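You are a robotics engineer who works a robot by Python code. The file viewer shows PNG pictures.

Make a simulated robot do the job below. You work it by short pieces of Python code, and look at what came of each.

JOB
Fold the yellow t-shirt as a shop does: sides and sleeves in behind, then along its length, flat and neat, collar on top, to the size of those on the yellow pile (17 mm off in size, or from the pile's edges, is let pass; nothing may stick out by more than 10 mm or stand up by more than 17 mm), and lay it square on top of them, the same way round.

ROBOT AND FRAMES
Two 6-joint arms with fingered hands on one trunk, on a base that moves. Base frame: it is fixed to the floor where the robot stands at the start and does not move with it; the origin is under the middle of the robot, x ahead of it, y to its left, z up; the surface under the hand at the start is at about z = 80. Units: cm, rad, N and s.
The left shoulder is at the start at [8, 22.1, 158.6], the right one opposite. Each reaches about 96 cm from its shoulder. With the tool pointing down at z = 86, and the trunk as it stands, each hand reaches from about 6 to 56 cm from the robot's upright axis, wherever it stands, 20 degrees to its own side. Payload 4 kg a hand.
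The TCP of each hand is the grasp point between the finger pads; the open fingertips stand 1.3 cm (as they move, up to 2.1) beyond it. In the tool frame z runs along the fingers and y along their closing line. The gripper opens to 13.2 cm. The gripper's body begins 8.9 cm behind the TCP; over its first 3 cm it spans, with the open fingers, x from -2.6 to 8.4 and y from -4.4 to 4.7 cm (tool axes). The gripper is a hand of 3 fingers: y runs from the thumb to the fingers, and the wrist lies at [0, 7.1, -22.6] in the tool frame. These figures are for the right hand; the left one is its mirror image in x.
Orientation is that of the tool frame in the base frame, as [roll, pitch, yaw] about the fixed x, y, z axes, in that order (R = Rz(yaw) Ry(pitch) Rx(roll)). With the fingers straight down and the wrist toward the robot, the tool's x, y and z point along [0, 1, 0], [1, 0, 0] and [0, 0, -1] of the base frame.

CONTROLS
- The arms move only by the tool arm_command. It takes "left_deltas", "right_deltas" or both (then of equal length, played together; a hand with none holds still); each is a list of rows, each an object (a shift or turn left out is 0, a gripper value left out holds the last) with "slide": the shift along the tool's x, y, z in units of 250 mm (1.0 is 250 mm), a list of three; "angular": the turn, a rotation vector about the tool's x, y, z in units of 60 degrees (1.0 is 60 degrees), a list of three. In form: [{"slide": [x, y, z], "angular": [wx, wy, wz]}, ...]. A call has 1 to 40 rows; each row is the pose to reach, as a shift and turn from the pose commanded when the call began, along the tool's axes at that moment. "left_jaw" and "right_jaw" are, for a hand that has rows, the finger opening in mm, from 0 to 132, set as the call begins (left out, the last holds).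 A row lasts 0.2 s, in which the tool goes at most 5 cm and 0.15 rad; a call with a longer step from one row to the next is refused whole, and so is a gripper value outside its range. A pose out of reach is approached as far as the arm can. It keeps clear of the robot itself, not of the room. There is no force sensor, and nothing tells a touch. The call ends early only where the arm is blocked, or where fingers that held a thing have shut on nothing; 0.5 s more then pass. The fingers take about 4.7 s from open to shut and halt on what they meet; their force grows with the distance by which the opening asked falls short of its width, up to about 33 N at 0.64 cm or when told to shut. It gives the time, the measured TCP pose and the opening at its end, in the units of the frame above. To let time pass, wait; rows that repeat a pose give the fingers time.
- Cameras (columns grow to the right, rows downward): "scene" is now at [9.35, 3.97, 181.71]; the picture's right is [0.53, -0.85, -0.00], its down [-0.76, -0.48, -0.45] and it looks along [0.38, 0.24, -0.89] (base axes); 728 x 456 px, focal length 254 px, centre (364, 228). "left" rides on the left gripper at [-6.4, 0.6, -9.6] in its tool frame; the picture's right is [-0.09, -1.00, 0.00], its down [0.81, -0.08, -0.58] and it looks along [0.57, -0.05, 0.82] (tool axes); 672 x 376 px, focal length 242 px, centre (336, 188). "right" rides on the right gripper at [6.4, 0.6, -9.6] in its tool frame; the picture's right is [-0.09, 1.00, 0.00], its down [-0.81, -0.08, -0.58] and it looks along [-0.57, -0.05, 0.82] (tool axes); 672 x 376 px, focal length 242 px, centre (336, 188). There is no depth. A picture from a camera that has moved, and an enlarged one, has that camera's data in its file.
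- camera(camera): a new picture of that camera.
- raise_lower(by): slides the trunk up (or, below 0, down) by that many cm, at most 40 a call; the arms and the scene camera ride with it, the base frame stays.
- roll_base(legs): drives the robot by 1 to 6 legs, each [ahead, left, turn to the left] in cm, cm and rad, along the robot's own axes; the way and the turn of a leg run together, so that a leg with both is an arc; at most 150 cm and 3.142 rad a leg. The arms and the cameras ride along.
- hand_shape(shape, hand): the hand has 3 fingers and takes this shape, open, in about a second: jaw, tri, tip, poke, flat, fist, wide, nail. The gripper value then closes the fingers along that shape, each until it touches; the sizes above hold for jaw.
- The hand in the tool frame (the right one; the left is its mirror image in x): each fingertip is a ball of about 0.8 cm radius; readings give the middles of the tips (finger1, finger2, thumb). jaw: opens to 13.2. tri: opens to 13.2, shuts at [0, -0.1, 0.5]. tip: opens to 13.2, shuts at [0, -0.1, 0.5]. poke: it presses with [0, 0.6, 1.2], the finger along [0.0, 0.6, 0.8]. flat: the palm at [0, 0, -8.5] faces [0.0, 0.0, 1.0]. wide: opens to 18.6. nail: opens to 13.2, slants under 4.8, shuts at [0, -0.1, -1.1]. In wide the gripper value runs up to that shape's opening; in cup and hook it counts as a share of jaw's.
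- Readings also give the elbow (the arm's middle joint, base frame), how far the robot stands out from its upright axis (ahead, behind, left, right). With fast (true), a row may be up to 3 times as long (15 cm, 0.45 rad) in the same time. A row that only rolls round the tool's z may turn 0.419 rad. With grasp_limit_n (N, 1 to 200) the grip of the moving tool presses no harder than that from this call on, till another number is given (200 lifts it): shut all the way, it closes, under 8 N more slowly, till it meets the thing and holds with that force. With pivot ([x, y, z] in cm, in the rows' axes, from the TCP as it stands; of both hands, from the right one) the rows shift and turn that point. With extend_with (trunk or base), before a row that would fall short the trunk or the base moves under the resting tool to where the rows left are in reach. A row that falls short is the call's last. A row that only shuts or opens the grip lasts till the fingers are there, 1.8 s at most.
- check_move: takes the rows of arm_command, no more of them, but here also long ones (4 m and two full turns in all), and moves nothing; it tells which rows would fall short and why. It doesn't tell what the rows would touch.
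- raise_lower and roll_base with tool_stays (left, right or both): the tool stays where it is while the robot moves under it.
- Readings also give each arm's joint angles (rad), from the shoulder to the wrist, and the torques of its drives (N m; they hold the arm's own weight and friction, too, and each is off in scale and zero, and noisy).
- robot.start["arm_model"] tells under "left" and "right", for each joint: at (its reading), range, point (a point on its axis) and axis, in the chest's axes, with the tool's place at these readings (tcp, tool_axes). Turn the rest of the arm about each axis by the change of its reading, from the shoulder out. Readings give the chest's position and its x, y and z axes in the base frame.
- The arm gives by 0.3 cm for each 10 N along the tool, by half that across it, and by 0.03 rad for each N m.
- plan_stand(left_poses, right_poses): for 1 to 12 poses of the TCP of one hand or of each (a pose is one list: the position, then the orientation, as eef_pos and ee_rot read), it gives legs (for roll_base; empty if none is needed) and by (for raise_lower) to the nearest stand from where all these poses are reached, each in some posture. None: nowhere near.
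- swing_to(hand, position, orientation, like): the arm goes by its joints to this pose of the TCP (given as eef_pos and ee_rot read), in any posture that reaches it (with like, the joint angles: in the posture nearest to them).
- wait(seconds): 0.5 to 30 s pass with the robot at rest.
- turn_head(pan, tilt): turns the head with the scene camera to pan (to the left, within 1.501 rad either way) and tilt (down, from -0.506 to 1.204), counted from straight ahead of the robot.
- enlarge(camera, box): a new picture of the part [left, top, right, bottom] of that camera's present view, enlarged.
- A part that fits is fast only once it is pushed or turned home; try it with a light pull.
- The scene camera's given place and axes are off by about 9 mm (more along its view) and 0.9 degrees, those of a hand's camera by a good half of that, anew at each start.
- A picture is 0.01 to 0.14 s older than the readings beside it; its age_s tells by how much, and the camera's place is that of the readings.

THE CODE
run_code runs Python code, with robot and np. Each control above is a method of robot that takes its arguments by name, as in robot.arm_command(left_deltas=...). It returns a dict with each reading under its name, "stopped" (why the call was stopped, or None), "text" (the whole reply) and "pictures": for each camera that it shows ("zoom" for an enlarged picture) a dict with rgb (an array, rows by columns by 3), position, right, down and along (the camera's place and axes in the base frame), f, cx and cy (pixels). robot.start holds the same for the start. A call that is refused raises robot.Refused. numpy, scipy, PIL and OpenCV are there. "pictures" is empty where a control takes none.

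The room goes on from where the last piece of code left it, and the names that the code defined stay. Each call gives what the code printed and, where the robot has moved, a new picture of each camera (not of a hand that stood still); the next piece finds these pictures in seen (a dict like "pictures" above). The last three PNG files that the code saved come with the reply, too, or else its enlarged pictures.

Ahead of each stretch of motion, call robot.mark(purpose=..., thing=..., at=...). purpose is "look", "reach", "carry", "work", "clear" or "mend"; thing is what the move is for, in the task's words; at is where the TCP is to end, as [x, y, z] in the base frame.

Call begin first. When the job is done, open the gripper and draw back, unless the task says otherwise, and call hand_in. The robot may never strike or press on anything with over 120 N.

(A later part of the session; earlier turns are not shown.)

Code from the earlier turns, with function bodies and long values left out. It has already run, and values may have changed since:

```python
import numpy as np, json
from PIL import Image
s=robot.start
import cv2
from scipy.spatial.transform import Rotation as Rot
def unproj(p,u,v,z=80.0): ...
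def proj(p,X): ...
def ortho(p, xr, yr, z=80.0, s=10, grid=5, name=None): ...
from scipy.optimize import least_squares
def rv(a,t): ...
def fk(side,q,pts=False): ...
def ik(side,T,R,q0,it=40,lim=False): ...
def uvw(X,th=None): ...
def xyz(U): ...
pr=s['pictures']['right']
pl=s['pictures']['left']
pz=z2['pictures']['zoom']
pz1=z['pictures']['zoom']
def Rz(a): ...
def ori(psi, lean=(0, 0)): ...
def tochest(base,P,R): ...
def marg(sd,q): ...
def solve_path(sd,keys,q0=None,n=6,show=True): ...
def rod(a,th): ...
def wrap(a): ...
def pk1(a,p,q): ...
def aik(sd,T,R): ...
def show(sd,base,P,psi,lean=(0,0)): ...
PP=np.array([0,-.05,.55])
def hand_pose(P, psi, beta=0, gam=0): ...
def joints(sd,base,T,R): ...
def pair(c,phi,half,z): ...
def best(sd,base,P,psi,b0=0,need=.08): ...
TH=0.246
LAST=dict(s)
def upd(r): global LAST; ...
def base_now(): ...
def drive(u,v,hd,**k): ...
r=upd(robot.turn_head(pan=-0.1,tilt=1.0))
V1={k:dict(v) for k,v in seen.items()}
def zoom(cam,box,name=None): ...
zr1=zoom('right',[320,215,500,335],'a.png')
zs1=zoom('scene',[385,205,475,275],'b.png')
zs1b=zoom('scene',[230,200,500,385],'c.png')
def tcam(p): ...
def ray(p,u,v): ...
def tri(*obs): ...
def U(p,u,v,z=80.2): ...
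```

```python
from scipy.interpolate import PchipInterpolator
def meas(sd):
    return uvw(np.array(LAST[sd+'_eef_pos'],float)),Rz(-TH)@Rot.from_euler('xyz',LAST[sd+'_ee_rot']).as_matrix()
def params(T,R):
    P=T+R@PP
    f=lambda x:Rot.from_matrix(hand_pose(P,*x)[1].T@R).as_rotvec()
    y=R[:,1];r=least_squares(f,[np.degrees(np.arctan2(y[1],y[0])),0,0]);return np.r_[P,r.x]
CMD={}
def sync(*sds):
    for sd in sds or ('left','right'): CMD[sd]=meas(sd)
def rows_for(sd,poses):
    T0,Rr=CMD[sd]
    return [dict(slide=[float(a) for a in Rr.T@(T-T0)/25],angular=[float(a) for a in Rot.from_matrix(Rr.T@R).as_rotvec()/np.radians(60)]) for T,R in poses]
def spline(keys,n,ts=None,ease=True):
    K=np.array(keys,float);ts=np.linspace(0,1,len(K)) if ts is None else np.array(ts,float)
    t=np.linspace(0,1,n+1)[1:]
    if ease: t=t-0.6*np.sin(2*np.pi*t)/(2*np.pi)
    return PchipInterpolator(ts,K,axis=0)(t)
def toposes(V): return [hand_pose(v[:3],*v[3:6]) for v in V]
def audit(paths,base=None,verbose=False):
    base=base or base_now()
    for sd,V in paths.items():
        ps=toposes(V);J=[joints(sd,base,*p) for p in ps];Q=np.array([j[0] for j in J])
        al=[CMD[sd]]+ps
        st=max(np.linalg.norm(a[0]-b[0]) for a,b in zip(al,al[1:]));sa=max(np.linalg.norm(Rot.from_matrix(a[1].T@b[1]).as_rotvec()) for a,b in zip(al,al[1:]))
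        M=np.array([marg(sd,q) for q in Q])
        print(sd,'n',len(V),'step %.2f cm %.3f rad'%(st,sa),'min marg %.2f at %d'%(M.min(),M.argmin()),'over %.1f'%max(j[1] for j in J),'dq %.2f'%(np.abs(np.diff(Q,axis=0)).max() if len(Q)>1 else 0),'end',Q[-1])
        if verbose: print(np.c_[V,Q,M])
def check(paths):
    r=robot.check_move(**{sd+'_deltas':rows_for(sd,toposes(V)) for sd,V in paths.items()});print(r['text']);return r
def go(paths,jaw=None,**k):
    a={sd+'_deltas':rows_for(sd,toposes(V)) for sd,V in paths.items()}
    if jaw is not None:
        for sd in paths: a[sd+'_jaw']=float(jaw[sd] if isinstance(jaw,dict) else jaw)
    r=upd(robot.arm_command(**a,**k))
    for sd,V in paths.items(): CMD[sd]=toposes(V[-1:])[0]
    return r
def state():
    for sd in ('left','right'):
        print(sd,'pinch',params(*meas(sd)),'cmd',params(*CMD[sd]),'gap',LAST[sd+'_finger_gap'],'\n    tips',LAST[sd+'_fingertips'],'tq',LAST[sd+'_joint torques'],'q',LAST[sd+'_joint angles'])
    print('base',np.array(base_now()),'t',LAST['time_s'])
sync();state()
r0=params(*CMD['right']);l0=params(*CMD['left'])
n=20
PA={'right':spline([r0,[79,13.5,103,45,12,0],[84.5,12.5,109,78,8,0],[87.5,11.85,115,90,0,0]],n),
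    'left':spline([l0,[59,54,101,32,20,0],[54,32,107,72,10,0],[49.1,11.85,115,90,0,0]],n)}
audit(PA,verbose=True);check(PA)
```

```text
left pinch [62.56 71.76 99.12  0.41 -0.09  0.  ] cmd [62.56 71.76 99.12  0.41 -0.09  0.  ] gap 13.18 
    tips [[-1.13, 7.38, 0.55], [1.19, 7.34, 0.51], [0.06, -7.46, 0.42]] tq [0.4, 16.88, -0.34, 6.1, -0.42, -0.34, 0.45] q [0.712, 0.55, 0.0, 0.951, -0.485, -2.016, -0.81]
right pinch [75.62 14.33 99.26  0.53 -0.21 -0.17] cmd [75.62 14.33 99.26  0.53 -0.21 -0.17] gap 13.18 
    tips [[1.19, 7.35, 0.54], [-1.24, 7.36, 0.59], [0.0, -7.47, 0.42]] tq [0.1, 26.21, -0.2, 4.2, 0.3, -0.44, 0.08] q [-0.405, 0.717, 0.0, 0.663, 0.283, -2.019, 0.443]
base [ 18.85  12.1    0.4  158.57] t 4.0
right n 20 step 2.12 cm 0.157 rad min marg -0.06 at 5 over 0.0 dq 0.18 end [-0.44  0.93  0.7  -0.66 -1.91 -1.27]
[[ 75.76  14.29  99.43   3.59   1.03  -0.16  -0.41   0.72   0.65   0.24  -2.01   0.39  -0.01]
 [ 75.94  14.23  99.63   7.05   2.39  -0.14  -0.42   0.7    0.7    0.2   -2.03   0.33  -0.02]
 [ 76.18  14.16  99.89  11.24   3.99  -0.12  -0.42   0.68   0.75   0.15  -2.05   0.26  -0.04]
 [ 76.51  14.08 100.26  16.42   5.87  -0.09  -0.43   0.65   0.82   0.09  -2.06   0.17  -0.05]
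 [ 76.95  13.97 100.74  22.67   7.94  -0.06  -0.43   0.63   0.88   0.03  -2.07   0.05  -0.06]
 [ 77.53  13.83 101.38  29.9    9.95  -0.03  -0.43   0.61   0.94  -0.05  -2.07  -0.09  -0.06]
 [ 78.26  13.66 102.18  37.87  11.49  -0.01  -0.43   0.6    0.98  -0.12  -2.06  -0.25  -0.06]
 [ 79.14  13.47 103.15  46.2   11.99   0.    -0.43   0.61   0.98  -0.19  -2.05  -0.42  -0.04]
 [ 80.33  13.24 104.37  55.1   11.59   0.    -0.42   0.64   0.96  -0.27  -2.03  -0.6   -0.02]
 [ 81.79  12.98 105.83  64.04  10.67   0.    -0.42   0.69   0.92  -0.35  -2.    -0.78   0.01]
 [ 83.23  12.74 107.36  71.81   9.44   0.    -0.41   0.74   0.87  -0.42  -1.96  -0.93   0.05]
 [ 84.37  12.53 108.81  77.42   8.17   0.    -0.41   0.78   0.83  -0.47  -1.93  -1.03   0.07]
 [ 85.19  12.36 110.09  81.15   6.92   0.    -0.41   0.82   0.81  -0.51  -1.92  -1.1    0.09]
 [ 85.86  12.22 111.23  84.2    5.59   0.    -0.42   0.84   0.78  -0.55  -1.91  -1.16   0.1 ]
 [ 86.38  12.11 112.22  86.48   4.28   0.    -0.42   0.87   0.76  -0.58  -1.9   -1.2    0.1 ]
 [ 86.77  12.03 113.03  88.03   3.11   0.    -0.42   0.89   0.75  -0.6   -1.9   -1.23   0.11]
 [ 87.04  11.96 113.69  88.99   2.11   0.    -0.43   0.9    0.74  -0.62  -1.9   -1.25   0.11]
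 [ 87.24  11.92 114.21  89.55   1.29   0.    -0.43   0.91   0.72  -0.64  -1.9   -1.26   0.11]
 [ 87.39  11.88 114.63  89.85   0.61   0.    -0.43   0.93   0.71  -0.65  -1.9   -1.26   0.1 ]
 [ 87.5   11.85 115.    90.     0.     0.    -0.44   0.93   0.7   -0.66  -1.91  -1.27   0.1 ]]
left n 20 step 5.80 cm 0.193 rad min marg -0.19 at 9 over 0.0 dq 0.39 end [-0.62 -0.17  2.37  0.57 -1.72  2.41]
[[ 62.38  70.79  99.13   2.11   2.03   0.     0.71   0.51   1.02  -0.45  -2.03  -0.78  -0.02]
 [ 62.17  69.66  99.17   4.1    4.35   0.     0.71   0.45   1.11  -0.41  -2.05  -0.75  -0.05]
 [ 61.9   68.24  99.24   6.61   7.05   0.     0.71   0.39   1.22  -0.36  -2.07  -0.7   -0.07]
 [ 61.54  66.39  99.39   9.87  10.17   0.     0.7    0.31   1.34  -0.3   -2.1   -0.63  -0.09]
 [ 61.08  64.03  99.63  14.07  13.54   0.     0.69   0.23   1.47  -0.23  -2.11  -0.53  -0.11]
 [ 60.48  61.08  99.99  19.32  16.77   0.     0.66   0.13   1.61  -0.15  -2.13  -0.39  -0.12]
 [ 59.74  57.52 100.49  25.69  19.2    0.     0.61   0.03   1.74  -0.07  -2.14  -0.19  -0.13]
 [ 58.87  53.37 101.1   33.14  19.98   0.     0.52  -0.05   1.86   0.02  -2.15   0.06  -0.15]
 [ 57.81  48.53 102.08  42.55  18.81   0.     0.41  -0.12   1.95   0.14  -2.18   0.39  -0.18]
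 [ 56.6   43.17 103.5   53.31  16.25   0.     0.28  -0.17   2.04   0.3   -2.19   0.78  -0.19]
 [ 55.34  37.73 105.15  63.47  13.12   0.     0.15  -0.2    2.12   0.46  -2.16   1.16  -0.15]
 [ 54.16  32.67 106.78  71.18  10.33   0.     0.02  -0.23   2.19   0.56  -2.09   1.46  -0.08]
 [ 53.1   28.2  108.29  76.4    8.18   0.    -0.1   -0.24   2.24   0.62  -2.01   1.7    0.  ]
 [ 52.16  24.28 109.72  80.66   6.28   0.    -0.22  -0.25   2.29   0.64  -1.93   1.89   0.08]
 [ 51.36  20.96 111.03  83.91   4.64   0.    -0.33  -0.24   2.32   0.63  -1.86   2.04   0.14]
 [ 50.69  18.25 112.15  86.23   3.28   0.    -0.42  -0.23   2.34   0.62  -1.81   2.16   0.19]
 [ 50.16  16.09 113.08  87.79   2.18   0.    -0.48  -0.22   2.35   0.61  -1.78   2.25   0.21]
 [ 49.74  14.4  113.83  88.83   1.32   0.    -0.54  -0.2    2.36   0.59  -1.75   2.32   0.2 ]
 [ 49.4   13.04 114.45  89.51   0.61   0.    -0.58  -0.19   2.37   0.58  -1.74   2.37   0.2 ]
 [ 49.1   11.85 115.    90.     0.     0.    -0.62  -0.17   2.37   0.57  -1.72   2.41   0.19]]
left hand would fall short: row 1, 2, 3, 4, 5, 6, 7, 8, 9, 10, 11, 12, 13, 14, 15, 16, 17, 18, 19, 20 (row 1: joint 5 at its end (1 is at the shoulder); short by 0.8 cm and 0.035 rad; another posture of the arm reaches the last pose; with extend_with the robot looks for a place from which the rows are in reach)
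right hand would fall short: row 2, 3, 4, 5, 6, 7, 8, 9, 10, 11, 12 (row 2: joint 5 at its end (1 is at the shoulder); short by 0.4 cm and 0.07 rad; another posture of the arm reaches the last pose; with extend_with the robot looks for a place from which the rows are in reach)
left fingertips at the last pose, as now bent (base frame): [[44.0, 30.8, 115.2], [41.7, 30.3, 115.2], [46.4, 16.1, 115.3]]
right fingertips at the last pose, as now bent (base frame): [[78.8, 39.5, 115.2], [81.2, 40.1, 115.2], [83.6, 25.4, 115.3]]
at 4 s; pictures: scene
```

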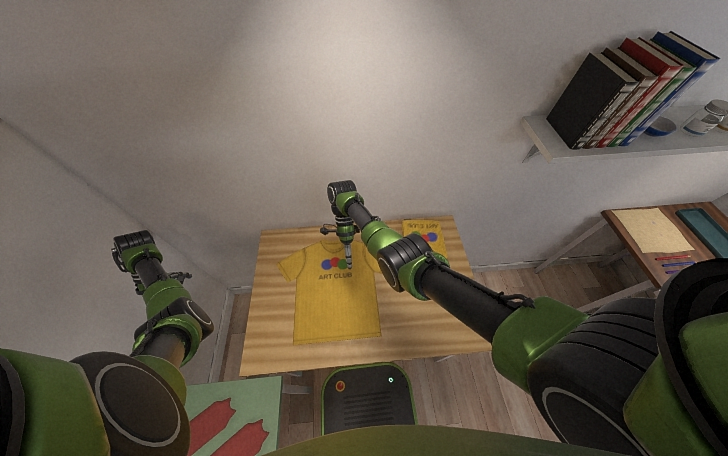

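```python
def fromchest(base,T,R):
    bu,bv,h,zc=base;Rb=Rz(np.radians(h));return Rb@(T+[.55,.5,0])+[bu,bv,zc],Rb@R
def params_near(T,R,x0):
    P=T+R@PP
    r=least_squares(lambda x:Rot.from_matrix(hand_pose(P,*x)[1].T@R).as_rotvec(),x0);return np.r_[P,r.x]
def jpath(sd,goal,n,via=None,bump=None):
    b=base_now();q0=joints(sd,b,*CMD[sd])[0]
    qs=[q0]+[joints(sd,b,*hand_pose(g[:3],*g[3:]))[0] for g in (via or [])+[goal]]
    Q=spline(qs,n);x=params(*CMD[sd])[3:];V=[]
    if bump is not None: Q=Q+np.sin(np.linspace(0,np.pi,n+1)[1:,None])*np.array(bump)
    for q in Q:
        v=params_near(*fromchest(b,*fk(sd,q)),x);x=v[3:];V.append(v)
    V[-1]=np.array(goal,float)
    return np.array(V)
n=24
PA={'right':jpath('right',[87.5,11.85,115,90,0,0],n,bump=[0,-.05,0,0,.06,0]),'left':jpath('left',[49.1,11.85,115,90,0,0],n)}
audit(PA,verbose=True);_=check(PA)
```

```text
right n 24 step 1.33 cm 0.112 rad min marg 0.02 at 0 over 0.0 dq 0.11 end [-0.44  0.93  0.7  -0.66 -1.91 -1.27]
[[ 75.81  14.31  99.03   1.89   0.54   0.19  -0.4    0.74   0.6    0.26  -1.99   0.4    0.02]
 [ 76.05  14.3   98.82   3.42   1.34   0.56  -0.4    0.74   0.61   0.24  -1.98   0.37   0.03]
 [ 76.35  14.3   98.68   5.27   2.26   0.94  -0.4    0.73   0.61   0.22  -1.97   0.33   0.04]
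 [ 76.75  14.31  98.61   7.56   3.32   1.34  -0.4    0.73   0.61   0.2   -1.96   0.29   0.05]
 [ 77.27  14.35  98.64  10.4    4.55   1.72  -0.41   0.73   0.61   0.17  -1.95   0.23   0.06]
 [ 77.91  14.42  98.81  13.88   5.93   2.03  -0.41   0.74   0.62   0.13  -1.94   0.17   0.07]
 [ 78.65  14.5   99.11  18.04   7.4    2.22  -0.41   0.74   0.62   0.09  -1.93   0.09   0.08]
 [ 79.48  14.6   99.56  22.88   8.88   2.22  -0.41   0.75   0.63   0.04  -1.92   0.     0.09]
 [ 80.35  14.69 100.17  28.36  10.23   1.97  -0.41   0.76   0.63  -0.01  -1.91  -0.09   0.09]
 [ 81.23  14.76 100.92  34.37  11.32   1.48  -0.41   0.76   0.64  -0.07  -1.9   -0.2    0.1 ]
 [ 82.09  14.78 101.79  40.75  12.01   0.78  -0.42   0.78   0.65  -0.13  -1.9   -0.31   0.11]
 [ 82.89  14.74 102.78  47.31  12.23  -0.04  -0.42   0.79   0.65  -0.19  -1.89  -0.42   0.12]
 [ 83.63  14.61 103.85  53.79  11.93  -0.85  -0.42   0.8    0.66  -0.26  -1.89  -0.53   0.12]
 [ 84.28  14.42 104.98  60.    11.16  -1.54  -0.42   0.82   0.67  -0.32  -1.88  -0.64   0.13]
 [ 84.86  14.15 106.15  65.72  10.01  -2.01  -0.43   0.83   0.67  -0.37  -1.88  -0.75   0.13]
 [ 85.36  13.83 107.31  70.83   8.63  -2.24  -0.43   0.84   0.68  -0.43  -1.88  -0.84   0.13]
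 [ 85.79  13.48 108.47  75.25   7.15  -2.24  -0.43   0.86   0.68  -0.48  -1.88  -0.93   0.13]
 [ 86.16  13.14 109.58  78.97   5.7   -2.05  -0.43   0.87   0.69  -0.52  -1.88  -1.01   0.13]
 [ 86.47  12.83 110.63  82.01   4.36  -1.74  -0.43   0.88   0.69  -0.55  -1.88  -1.07   0.13]
 [ 86.74  12.55 111.62  84.43   3.19  -1.38  -0.43   0.89   0.7   -0.58  -1.88  -1.13   0.12]
 [ 86.97  12.33 112.53  86.32   2.19  -1.01  -0.43   0.9    0.7   -0.61  -1.89  -1.17   0.12]
 [ 87.17  12.14 113.39  87.8    1.36  -0.66  -0.43   0.91   0.7   -0.63  -1.89  -1.21   0.11]
 [ 87.34  11.99 114.2   88.98   0.65  -0.33  -0.44   0.92   0.7   -0.65  -1.9   -1.24   0.11]
 [ 87.5   11.85 115.    90.     0.     0.    -0.44   0.93   0.7   -0.66  -1.91  -1.27   0.1 ]]
left n 24 step 5.19 cm 0.137 rad min marg 0.01 at 0 over 0.0 dq 0.21 end [-0.62 -0.17  2.37  0.57 -1.72  2.41]
[[ 63.72  71.21  99.09   1.47   1.32   1.79   0.69   0.54   0.95  -0.46  -2.    -0.74   0.01]
 [ 64.95  70.55  99.09   2.63   2.95   3.62   0.66   0.53   0.98  -0.44  -2.    -0.68   0.01]
 [ 66.35  69.73  99.14   3.99   4.94   5.59   0.63   0.52   1.01  -0.42  -1.99  -0.61   0.02]
 [ 67.96  68.64  99.27   5.65   7.46   7.71   0.6    0.5    1.05  -0.39  -1.98  -0.53   0.02]
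 [ 69.79  67.21  99.5    7.71  10.63   9.88   0.56   0.47   1.09  -0.36  -1.97  -0.43   0.03]
 [ 71.76  65.33  99.89  10.29  14.51  11.87   0.5    0.44   1.15  -0.32  -1.96  -0.3    0.04]
 [ 73.75  62.93 100.47  13.57  19.06  13.34   0.44   0.41   1.21  -0.27  -1.95  -0.16   0.06]
 [ 75.59  59.95 101.25  17.8   24.08  13.84   0.38   0.37   1.29  -0.22  -1.94   0.01   0.07]
 [ 77.06  56.39 102.2   23.33  29.13  12.85   0.3    0.33   1.37  -0.16  -1.92   0.19   0.09]
 [ 77.95  52.3  103.27  30.48  33.58   9.96   0.22   0.29   1.46  -0.1   -1.9    0.39   0.1 ]
 [ 78.1   47.8  104.39  39.27  36.61   5.16   0.13   0.24   1.55  -0.03  -1.88   0.59   0.12]
 [ 77.43  43.07 105.49  49.04  37.54  -0.83   0.05   0.19   1.65   0.04  -1.87   0.81   0.14]
 [ 75.97  38.29 106.53  58.57  36.12  -6.66  -0.04   0.14   1.74   0.11  -1.85   1.02   0.16]
 [ 73.81  33.65 107.49  66.73  32.72 -11.06  -0.13   0.1    1.84   0.18  -1.83   1.23   0.18]
 [ 71.1   29.32 108.39  73.06  28.1  -13.51  -0.21   0.05   1.93   0.24  -1.81   1.42   0.2 ]
 [ 68.06  25.46 109.27  77.71  23.03 -14.13  -0.28   0.01   2.01   0.3   -1.8    1.6    0.21]
 [ 64.89  22.15 110.15  81.07  18.11 -13.37  -0.35  -0.03   2.08   0.36  -1.78   1.77   0.23]
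 [ 61.79  19.41 111.    83.54  13.72 -11.75  -0.41  -0.06   2.15   0.4   -1.77   1.91   0.24]
 [ 58.92  17.23 111.83  85.37  10.02  -9.68  -0.46  -0.09   2.2    0.44  -1.76   2.04   0.25]
 [ 56.37  15.54 112.6   86.76   7.03  -7.5   -0.51  -0.11   2.25   0.48  -1.75   2.14   0.26]
 [ 54.16  14.25 113.29  87.83   4.67  -5.41  -0.54  -0.13   2.29   0.51  -1.74   2.22   0.27]
 [ 52.28  13.27 113.91  88.68   2.81  -3.49  -0.57  -0.15   2.32   0.53  -1.73   2.29   0.25]
 [ 50.64  12.49 114.47  89.38   1.31  -1.72  -0.59  -0.16   2.35   0.55  -1.73   2.35   0.22]
 [ 49.1   11.85 115.    90.     0.     0.    -0.62  -0.17   2.37   0.57  -1.72   2.41   0.19]]
every row is in reach
left fingertips at the last pose, as now bent (base frame): [[44.0, 30.8, 115.2], [41.7, 30.3, 115.2], [46.4, 16.1, 115.3]]
right fingertips at the last pose, as now bent (base frame): [[78.8, 39.5, 115.2], [81.2, 40.1, 115.2], [83.6, 25.4, 115.3]]
at 4 s; pictures: scene
```

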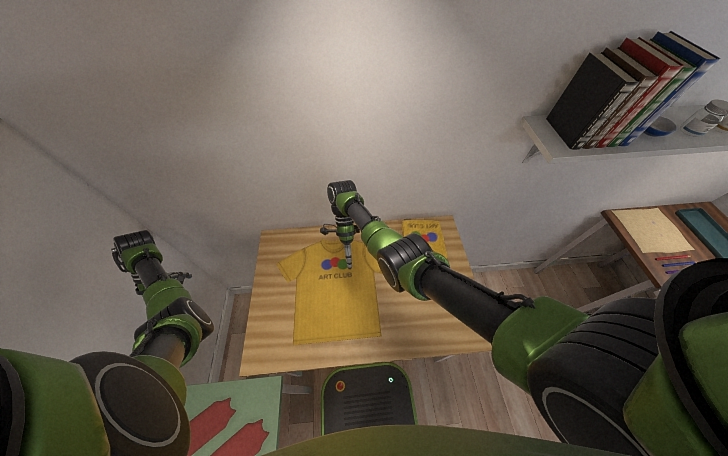

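```python
n=26
PA={'right':jpath('right',[87.5,11.85,115,90,0,0],n,bump=[0,-.02,0,0,.03,0]),'left':jpath('left',[49.1,11.85,115,90,0,0],n,bump=[0,-.2,.2,0,-.04,0])}
audit(PA);print(PA['left'][::3]);r=check(PA)
assert 'every row' in r['text']
robot.mark(purpose='reach',thing='yellow t-shirt',at=[float(a) for a in xyz([87.5,11.85,82])])
go(PA,jaw=40);state()
```

```text
right n 26 step 1.19 cm 0.102 rad min marg 0.02 at 0 over 0.0 dq 0.10 end [-0.44  0.93  0.7  -0.66 -1.91 -1.27]
left n 26 step 4.22 cm 0.123 rad min marg -0.00 at 0 over 0.0 dq 0.20 end [-0.62 -0.17  2.37  0.57 -1.72  2.41]
[[ 62.99  70.71  98.57   1.51   1.01   1.5 ]
 [ 64.68  67.03  97.4    5.57   5.77   6.56]
 [ 67.58  61.6   97.62  12.34  14.96  12.16]
 [ 70.1   53.33  99.98  24.99  28.13  12.66]
 [ 69.16  42.63 103.81  47.72  35.95   1.23]
 [ 64.07  31.75 107.5   70.14  29.11 -10.72]
 [ 57.39  23.   110.58  81.51  16.35 -11.04]
 [ 52.28  17.08 112.95  86.62   6.9   -6.11]
 [ 49.69  13.02 114.55  89.31   1.4   -1.43]]
every row is in reach
left fingertips at the last pose, as now bent (base frame): [[44.0, 30.8, 115.2], [41.7, 30.3, 115.2], [46.4, 16.1, 115.3]]
right fingertips at the last pose, as now bent (base frame): [[78.8, 39.5, 115.2], [81.2, 40.1, 115.2], [83.6, 25.4, 115.3]]
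left pinch [ 49.    11.8  115.1   89.92   0.09  -0.17] cmd [ 49.1   11.85 115.    90.     0.     0.  ] gap 3.87 
    tips [[-1.18, 2.8, 0.43], [1.21, 2.72, 0.56], [-0.03, -2.85, 0.45]] tq [-0.16, 3.5, -0.11, 6.32, 0.34, 0.62, 0.49] q [-0.623, -0.182, 0.0, 2.389, 0.559, -1.73, 2.407]
right pinch [ 87.27  11.74 115.05  90.09  -0.02  -0.17] cmd [ 87.5   11.85 115.    90.     0.     0.  ] gap 4.11 
    tips [[1.28, 2.8, 0.42], [-1.25, 2.84, 0.53], [0.03, -2.93, 0.38]] tq [-0.69, 30.23, -0.22, 4.68, -0.36, -0.21, 0.03] q [-0.44, 0.904, 0.0, 0.777, -0.67, -1.934, -1.286]
base [ 18.85  12.1    0.4  158.57] t 10.7
at 11 s; pictures: scene, right, left
```

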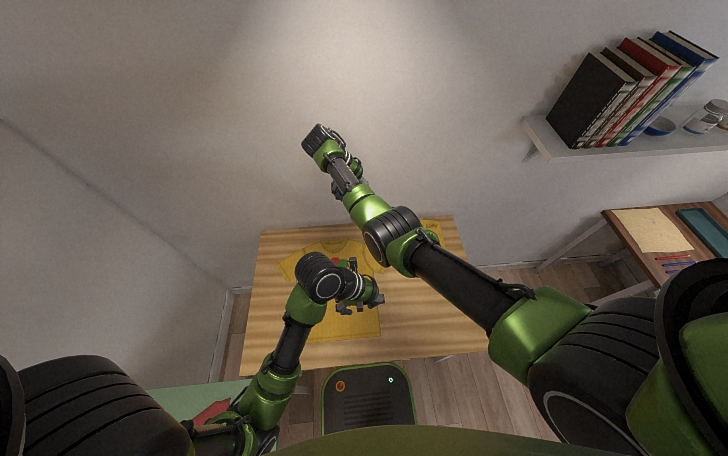

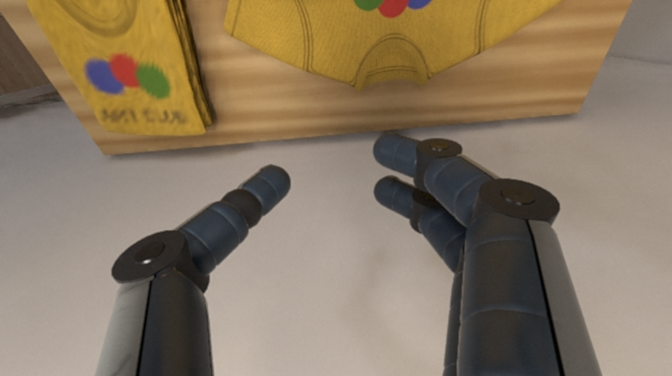

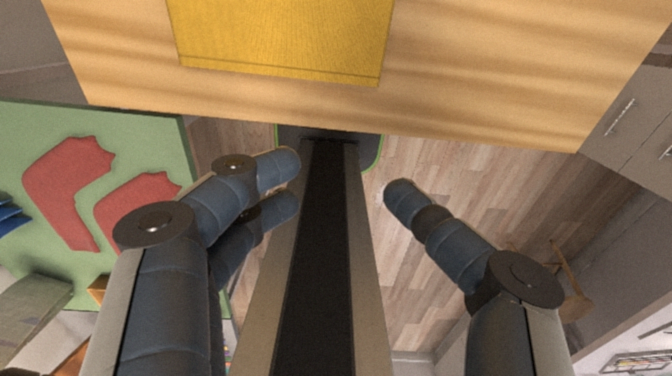

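```python
def sharp(cam,k=3,nx=3,ny=3):
    # mosaic of enlargements, warped into one k-times picture
    p=robot.camera(camera=cam)['pictures'][cam];H,W=p['rgb'].shape[:2]
    out=cv2.resize(p['rgb'],(W*k,H*k),interpolation=cv2.INTER_CUBIC)
    for i in range(nx):
        for j in range(ny):
            bx=[W*i//nx,H*j//ny,W*(i+1)//nx,H*(j+1)//ny]
            zc=robot.enlarge(camera=cam,box=bx)['pictures']['zoom'];m=p['f']*k/zc['f']
            tx=p['cx']*k-m*zc['cx']+.5*m-.5;ty=p['cy']*k-m*zc['cy']+.5*m-.5
            w=cv2.warpAffine(zc['rgb'],np.array([[m,0,tx],[0,m,ty]]),(W*k,H*k),flags=cv2.INTER_CUBIC,borderMode=cv2.BORDER_REPLICATE)
            out[bx[1]*k:bx[3]*k,bx[0]*k:bx[2]*k]=w[bx[1]*k:bx[3]*k,bx[0]*k:bx[2]*k]
    q=dict(p);q.update(rgb=out,f=p['f']*k,cx=p['cx']*k,cy=p['cy']*k,read=dict(LAST),cam=cam);return q
S2={c:sharp(c) for c in ('right','left')}
upd(robot.raise_lower(by=-21));sync();state()
S3={c:sharp(c) for c in ('right','left')}
Image.fromarray(S2['right']['rgb'][:560]).save('a.png');Image.fromarray(S3['right']['rgb'][:700]).save('b.png');Image.fromarray(S3['left']['rgb'][:700]).save('c.png')
```

```text
left pinch [48.96 11.73 94.13 89.92  0.09 -0.17] cmd [48.96 11.73 94.13 89.92  0.09 -0.17] gap 3.87 
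    tips [[-1.18, 2.8, 0.43], [1.21, 2.72, 0.56], [-0.03, -2.85, 0.45]] tq [0.57, 3.41, -0.24, 5.8, 0.43, 0.79, 0.41] q [-0.623, -0.182, 0.0, 2.388, 0.557, -1.728, 2.407]
right pinch [87.21 11.64 94.17 90.09 -0.02 -0.17] cmd [87.21 11.64 94.17 90.09 -0.02 -0.17] gap 4.11 
    tips [[1.28, 2.8, 0.42], [-1.25, 2.84, 0.53], [0.03, -2.93, 0.38]] tq [-0.78, 30.7, -0.11, 4.01, -0.31, -0.1, 0.14] q [-0.438, 0.902, 0.0, 0.78, -0.672, -1.936, -1.29]
base [ 18.85  12.1    0.4  137.63] t 14.0
at 14 s; pictures: scene, right, left
```

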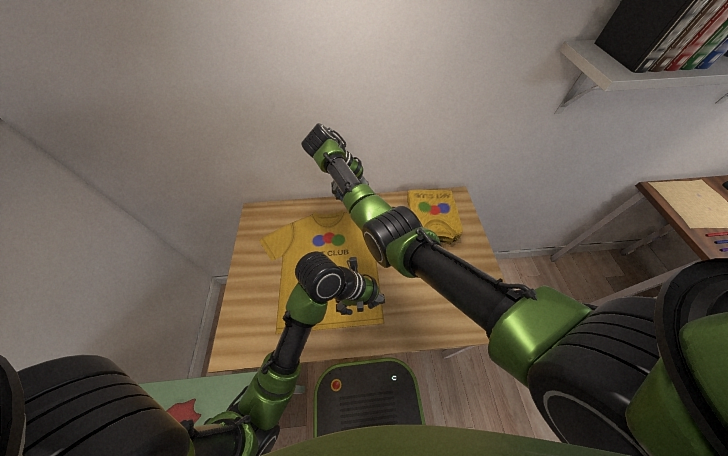

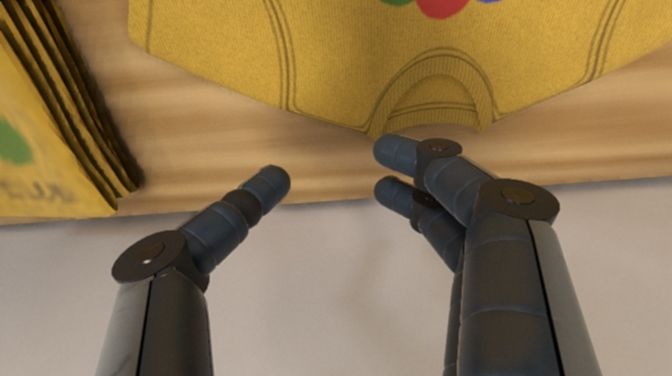

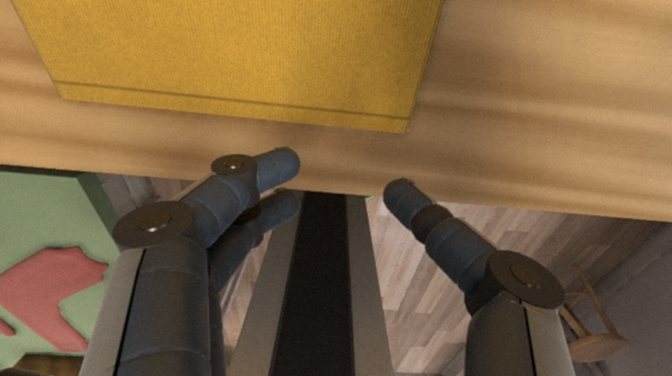

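View /workdir/runs/start0/a.png

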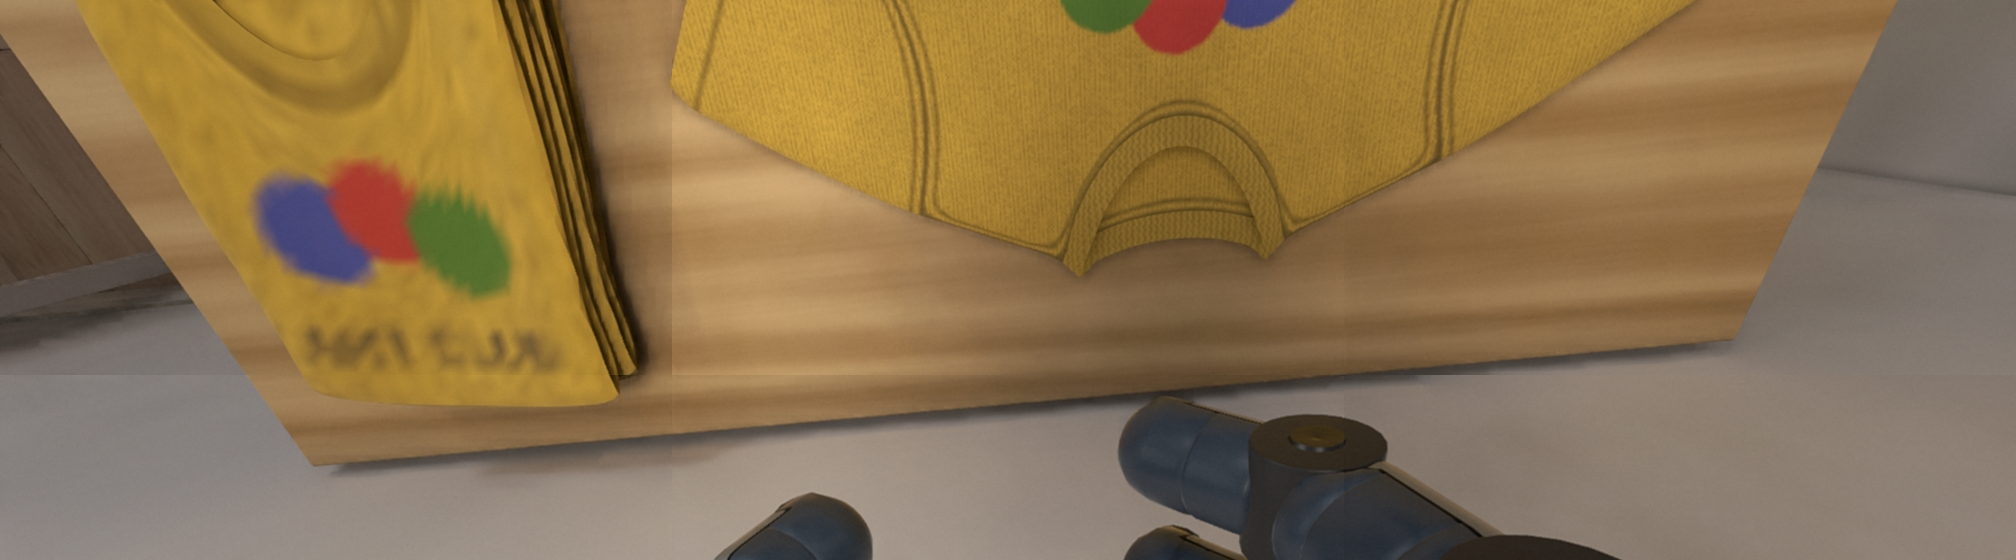

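View /workdir/runs/start0/b.png

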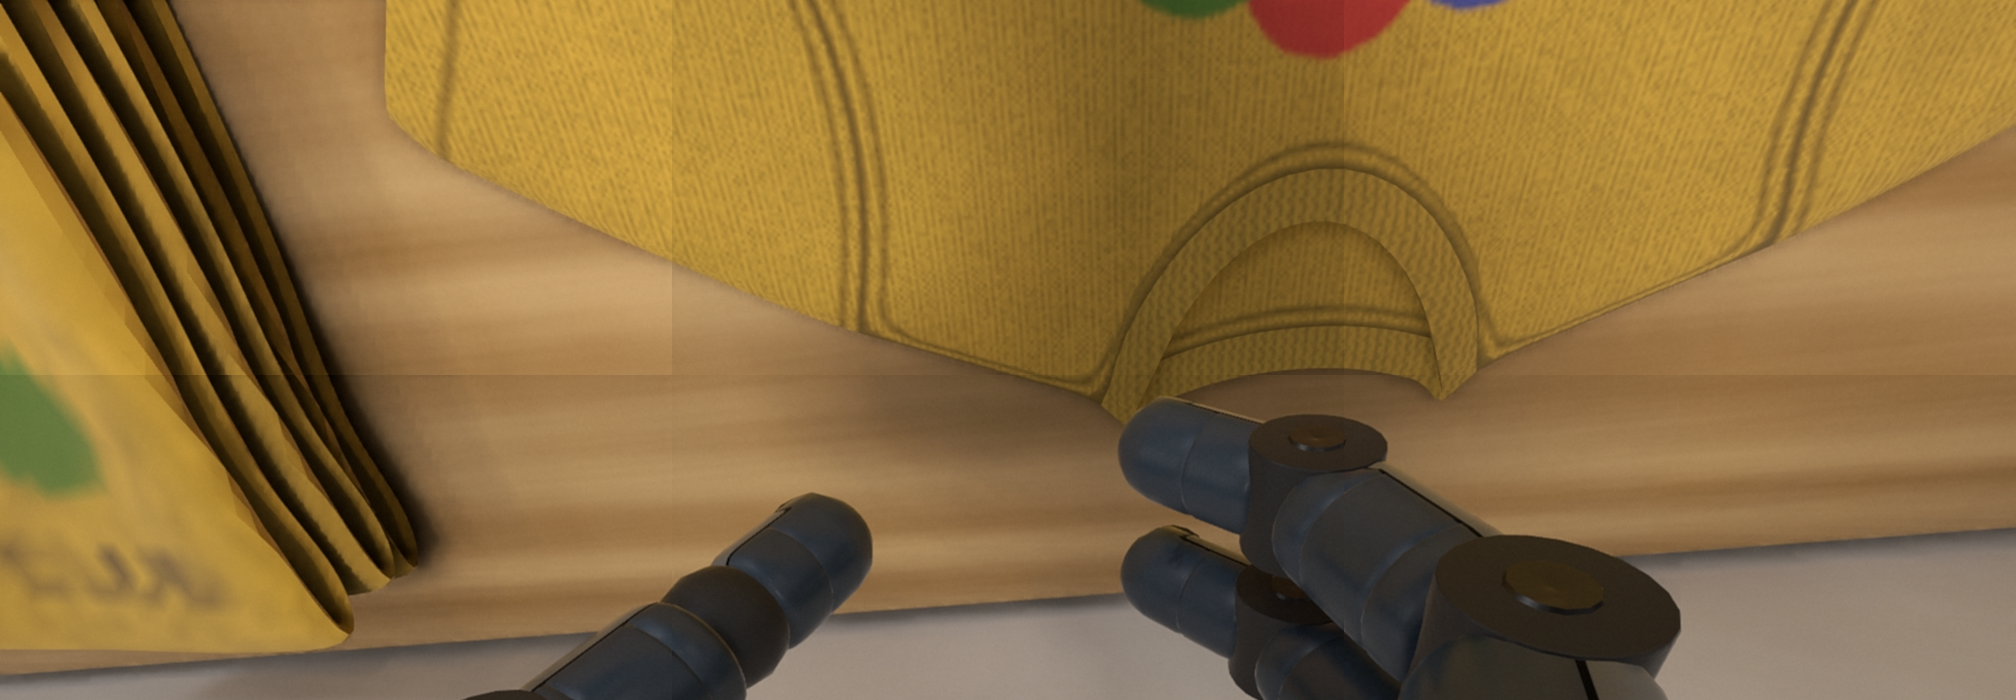

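View /workdir/runs/start0/c.png

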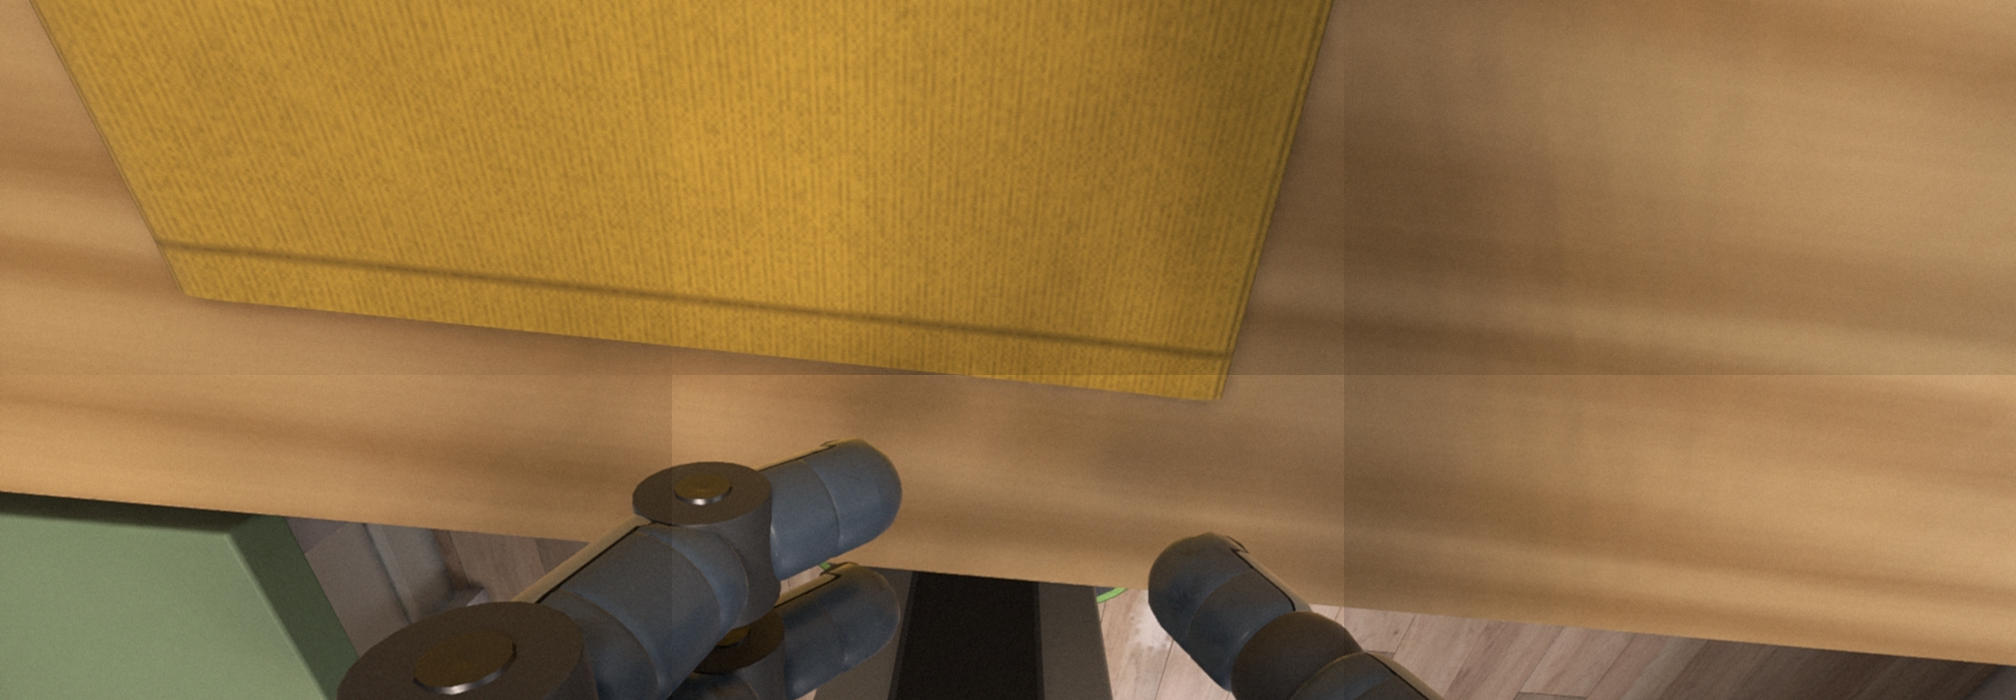

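```python
NP=[0]
def save(im):
    NP[0]+=1;n='v%03d.png'%NP[0];Image.fromarray(np.ascontiguousarray(im)).save(n);return n
def tool_of(rd,sd): return np.array(rd[sd+'_eef_pos'],float),Rot.from_euler('xyz',rd[sd+'_ee_rot']).as_matrix()
ims=[]
for sd in ('right','left'):
    p=S3[sd];T,R=tool_of(p['read'],sd);im=p['rgb'].copy()
    tips=T+np.array(p['read'][sd+'_fingertips'])@R.T
    uv,a=proj(p,tips);print(sd,uv,.8/a*p['f'])
    for (x,y),aa in zip(uv,a): cv2.circle(im,(int(x),int(y)),int(.8/aa*p['f']),(0,255,0),1);cv2.circle(im,(int(x),int(y)),2,(255,0,0),-1)
    ims.append(cv2.resize(im[370:690,700:1350],None,fx=2,fy=2,interpolation=cv2.INTER_CUBIC))
save(np.vstack(ims))
SS3=zoom('scene',[200,170,520,380]);SS3['read']=dict(LAST);save(SS3['rgb'])
SP3=zoom('scene',[390,175,490,255]);SP3['read']=dict(LAST);save(SP3['rgb'])
```

```text
right [[1184.95  447.63]
 [1178.91  577.1 ]
 [ 832.46  545.7 ]] [52.65 46.22 48.34]
left [[ 841.99  447.29]
 [ 853.18  569.47]
 [1187.11  537.95]] [52.34 46.2  48.08]
at 14 s; pictures: v001.png, v002.png, v003.png
```

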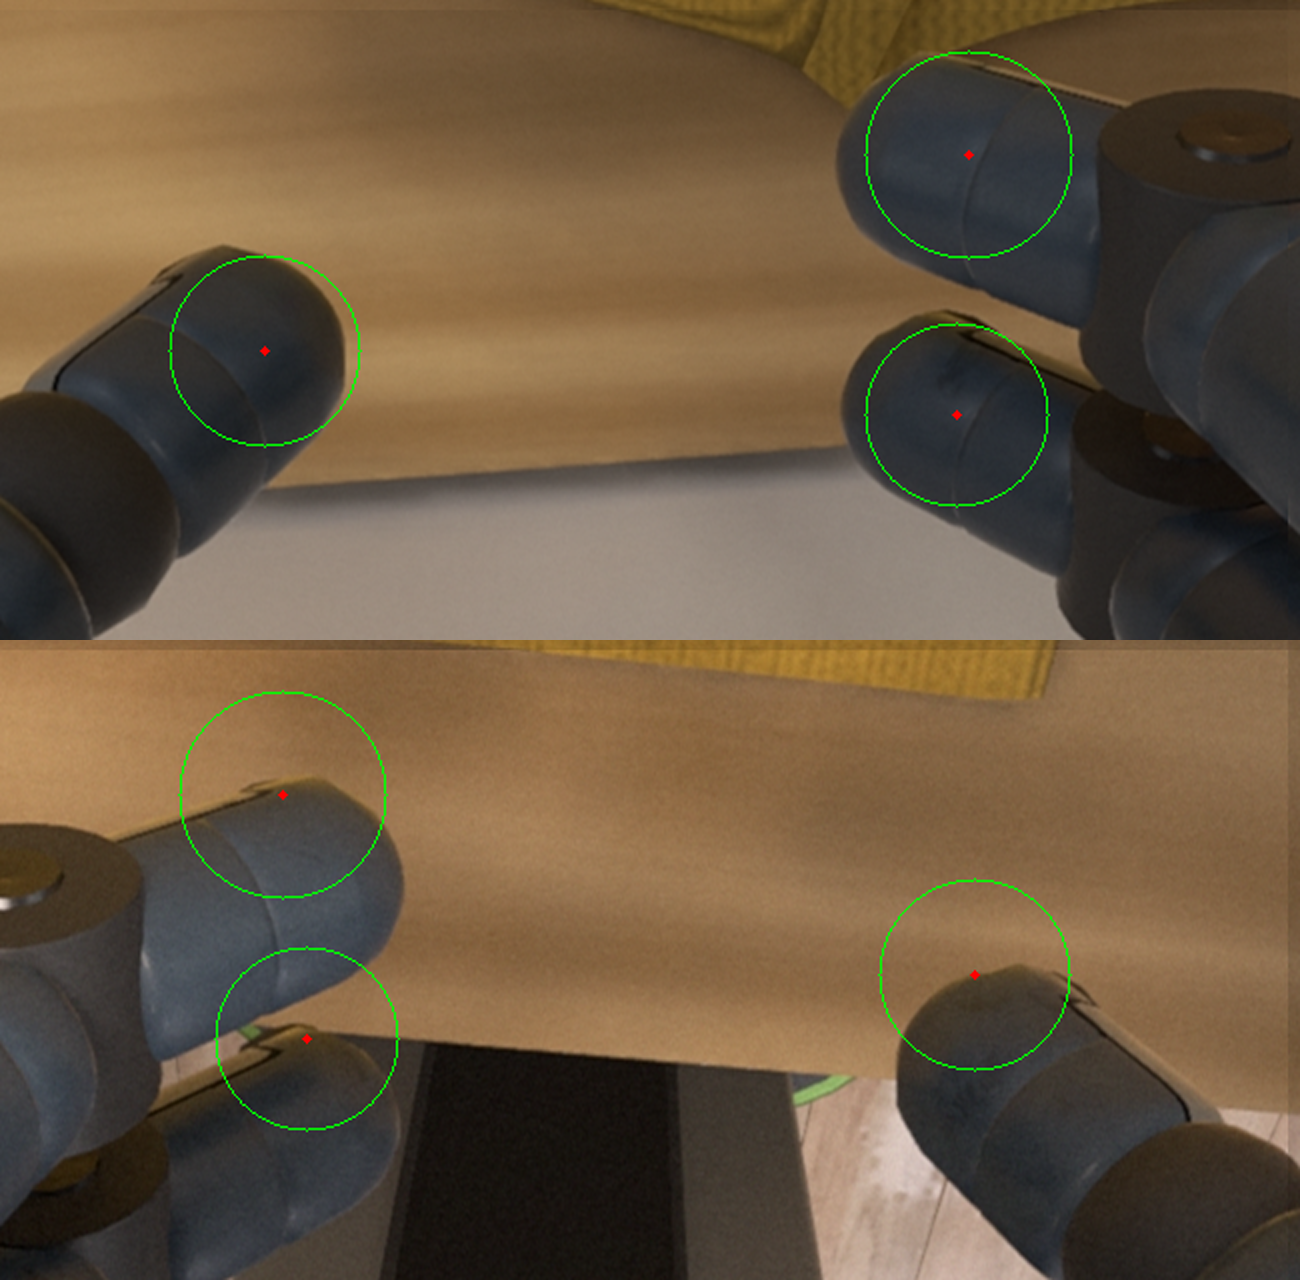

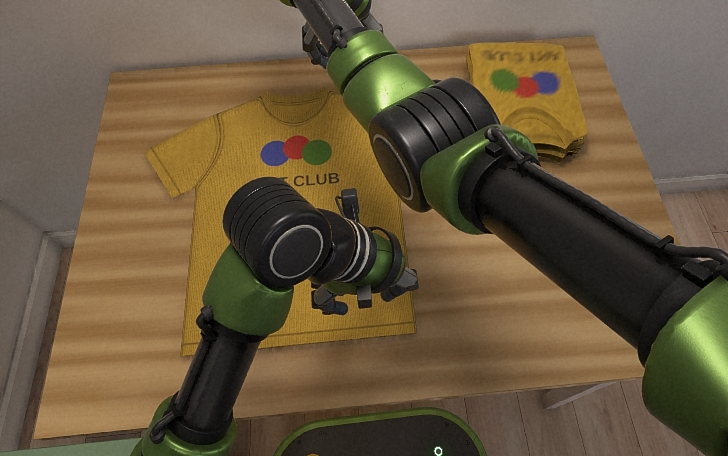

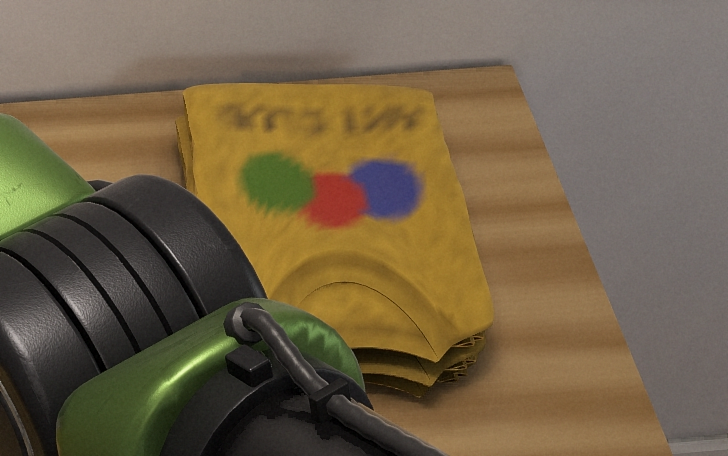

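```python
save(S2['left']['rgb'][:520])
```

```text
at 14 s; pictures: none, as the robot has not moved
```

View /workdir/runs/start0/v004.png

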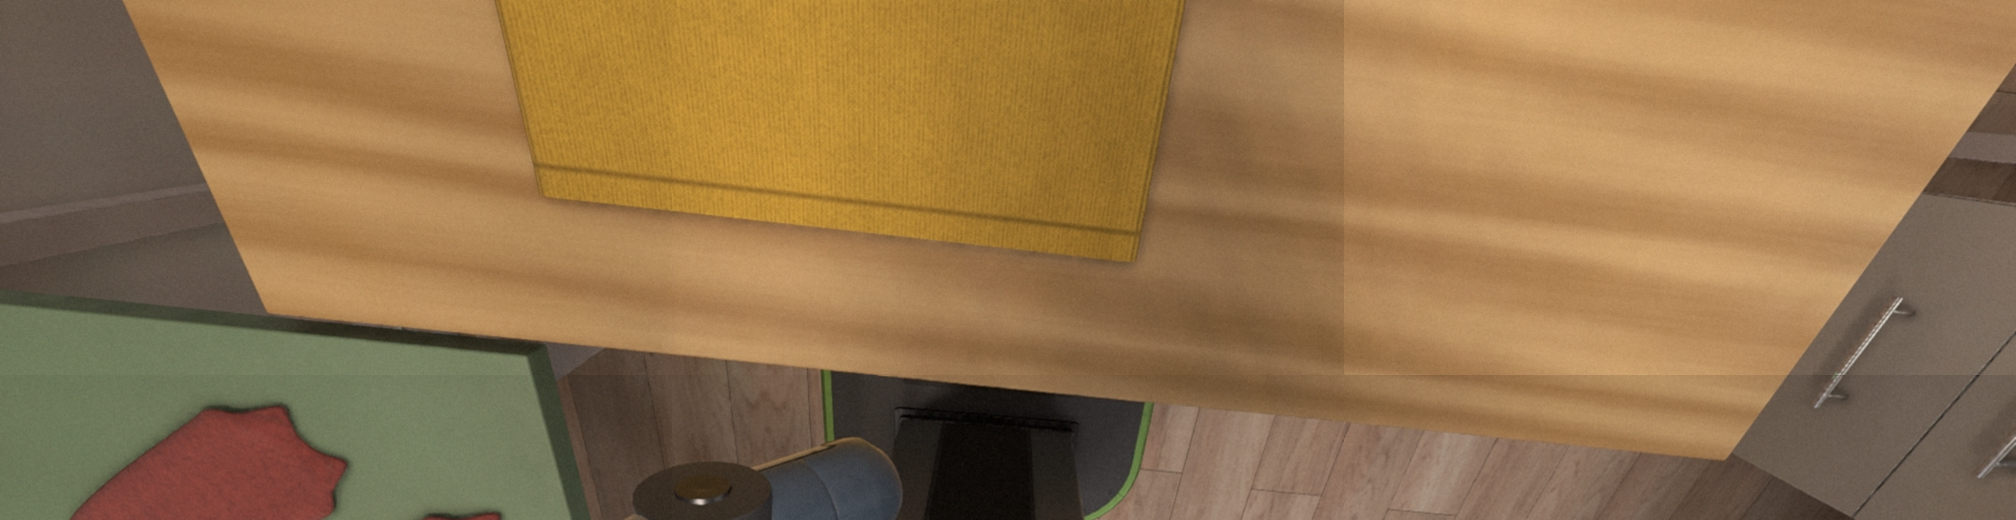

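```python
OBS=[] # (camera name, picture, stand index, point, u, v, sigma px)
def add(cam,p,st,sig,**pts):
    for k,(u,v) in pts.items(): OBS.append((cam,tcam(p),st,k,u,v,sig))
add('right',S2['right'],0,2.5,FR=(313,465),FL=(1733,339),slRhi=(672,93),shR=(922,214),nkR=(1080,277),nkL=(1268,258),shL=(1441,159),red=(1173,53),neck=(1182,147))
add('right',S3['right'],0,3,slRhi=(386,117),shR=(862,333),nkL=(1444,399),shL=(1779,238),red=(1320,57),neck=(1322,221))
add('left',S2['left'],0,2.5,NL=(268,314),NR=(1726,459),hemL=(543,196),hemR=(1134,263))
add('left',S3['left'],0,3,hemL=(186,294),hemR=(1221,401))
add('scene',SS3,0,1.2,FL=(111,71),FR=(595,37),NL=(33,439),hemL=(182,355),hemR=(416,333),slLhi=(147,153),slLlo=(173,197),pitL=(196,188),shL=(218,114),nkL=(264,91))
add('scene',zs1b,0,1.2,hemR=(404,336),hemL=(187,357),pitL=(195,197),slLlo=(174,204),slLhi=(145,159),shL=(214,117),FL=(107,75),FR=(579,38),NL=(54,435))
add('right',V1['right'],0,1.5,hemR=(139,176),pitR=(324,163),slRlo=(319,188),slRhi=(381,212),shR=(436,139),nkR=(487,60),NR=(206,324))
add('right',pr,1,1.5,NR=(297,257));add('left',pl,1,1.5,slLlo=(188,59),slLhi=(142,121),pitL=(156,19),FL=(60,195))
add('scene',pz,1,1.5,hemL=(138,333),hemR=(413,418),pitL=(217,158),pitR=(470,229),slLlo=(186,158),slLhi=(174,95),slRlo=(496,244),slRhi=(557,197),shL=(276,76),shR=(480,129),nkL=(342,70),nkR=(426,89))
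add('scene',pz1,1,1.5,FL=(209,75),FR=(594,170))
add('scene',SP3,0,3,pR=(438,361),pneck=(345,282),pgreen=(278,181),pblue=(388,189));add('scene',SP3,0,6,pFL=(186,88),pFR=(432,92));add('scene',SP3,0,2,FR=(512,66))
add('right',S2['right'],0,6,pgreen=(458,243),pblue=(308,230),pneck=(320,59),pFL=(615,398),pFR=(316,392))
add('right',zr1,0,4,pblue=(321,289),pgreen=(358,210),pL=(102,180),pR=(99,285),pneck=(203,240),pFL=(549,147),pFR=(452,326))
add('right',pr,1,2,pL=(533,37),pneck=(593,75))
TIPS=[]
for sd,uv in (('right',[(1171.5,450),(1168,575),(824,546)]),('left',[(849.5,492),(853.5,612),(1197,587)])):
    p=S3[sd];T,R=tool_of(p['read'],sd)
    for t,o in zip(T+np.array(p['read'][sd+'_fingertips'])@R.T,uv): TIPS.append((sd,tcam(p),uvw(t),o,4))
CAMS=['right','left','scene']
def corr(p,e):
    Rc=np.array([p['right'],p['down'],p['along']]).T;q=dict(p)
    q['position']=np.array(p['position'])+Rc@e[:3];R2=Rc@Rot.from_rotvec(e[3:]).as_matrix()
    q['right'],q['down'],q['along']=R2.T;return q
def BA():
    names=sorted({o[3] for o in OBS});ns=max(o[2] for o in OBS);x0=[np.zeros(18),[80.],np.zeros(3*ns)]
    for k in names:
        o=[o for o in OBS if o[3]==k][0];x0.append(unproj(o[1],o[4],o[5],85.3 if k[0]=='p' and not k.startswith('pit') else 80.1))
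    x0=np.concatenate(x0);off=19+3*ns
    def f(x):
        r=[];Pn={k:x[off+3*i:off+3*i+3] for i,k in enumerate(names)}
        for cam,p,st,k,u,v,sg in OBS:
            X=Pn[k]
            if st: d=x[19+3*(st-1):22+3*(st-1)];X=Rz(d[2])@X+[d[0],d[1],0]
            i=CAMS.index(cam);uv,a=proj(corr(p,x[6*i:6*i+6]),X);r+=list((uv-[u,v])/np.hypot(sg,.06*p['f']/a))
        for cam,p,X,o,sg in TIPS:
            i=CAMS.index(cam);r+=list((proj(corr(p,x[6*i:6*i+6]),X)[0]-o)/sg)
        for i,(a,b) in enumerate([(.4,.007),(.4,.007),(.7,.012)]): r+=list(x[6*i:6*i+3]/a)+list(x[6*i+3:6*i+6]/b)
        for j in range(ns): r+=list(x[19+3*j:22+3*j]/[1,1,.015])
        for k in names:
            if k in('FL','FR','NL','NR'): r.append((Pn[k][2]-x[18])/.03)
            elif k[0]!='p' or k.startswith('pit'): r.append((Pn[k][2]-x[18]-(.25 if k in('red','neck') else .15))/.06)
        return np.array(r)
    r=least_squares(f,x0,loss='soft_l1',x_scale='jac');x=r.x;C=np.linalg.inv(r.jac.T@r.jac)
    E={c:x[6*i:6*i+6] for i,c in enumerate(CAMS)};Pn={k:x[off+3*i:off+3*i+3] for i,k in enumerate(names)}
    print('rms',np.sqrt(np.mean(r.fun**2)),'table z %.2f +- %.2f'%(x[18],C[18,18]**.5),'drift',x[19:off]*np.tile([1,1,57.3],ns))
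    for c in CAMS: print(c,E[c][:3],np.degrees(E[c][3:]))
    for i,o in enumerate(OBS):
        if np.abs(r.fun[2*i:2*i+2]).max()>2: print('  out',o[0],o[3],r.fun[2*i:2*i+2])
    return E,Pn,x[18]
E,PT,ZT=BA()
for k,v in PT.items(): print(k,v)
def C(p,cam): return corr(tcam(p),E[cam])
```

```text
rms 0.579199615183605 table z 80.49 +- 0.17 drift [ 0.01  0.17 -0.21]
right [0.24 0.05 0.02] [ 0.2  -0.35  0.34]
left [-0.14 -0.68  0.12] [ 0.37  0.19 -0.57]
scene [-0.63 -0.15 -0.33] [ 0.32 -0.24  0.34]
  out scene pitL [ 0.01 -2.02]
  out scene nkL [ 2.21 -0.98]
FL [99.56 55.61 80.49]
FR [ 99.36 -37.46  80.49]
NL [38.88 55.77 80.49]
NR [ 38.96 -37.34  80.49]
hemL [47.29 37.52 80.65]
hemR [47.16  4.72 80.65]
neck [85.85 21.34 80.74]
nkL [91.98 26.51 80.63]
nkR [91.94 15.49 80.64]
pFL [ 94.77 -11.18  86.06]
pFR [ 92.87 -27.88  86.14]
pL [ 73.08 -13.06  85.13]
pR [ 72.08 -22.48  85.54]
pblue [ 84.7  -22.56  86.37]
pgreen [ 86.16 -15.63  86.09]
pitL [73.15 37.64 80.65]
pitR [73.06  4.58 80.63]
pneck [ 78.16 -18.08  85.7 ]
red [81.73 20.7  80.74]
shL [87.73 35.12 80.67]
shR [87.8   6.97 80.64]
slLhi [80.67 46.7  80.64]
slLlo [71.88 41.27 80.64]
slRhi [80.68 -4.86 80.65]
slRlo [71.88  0.87 80.64]
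at 14 s; pictures: none, as the robot has not moved
```

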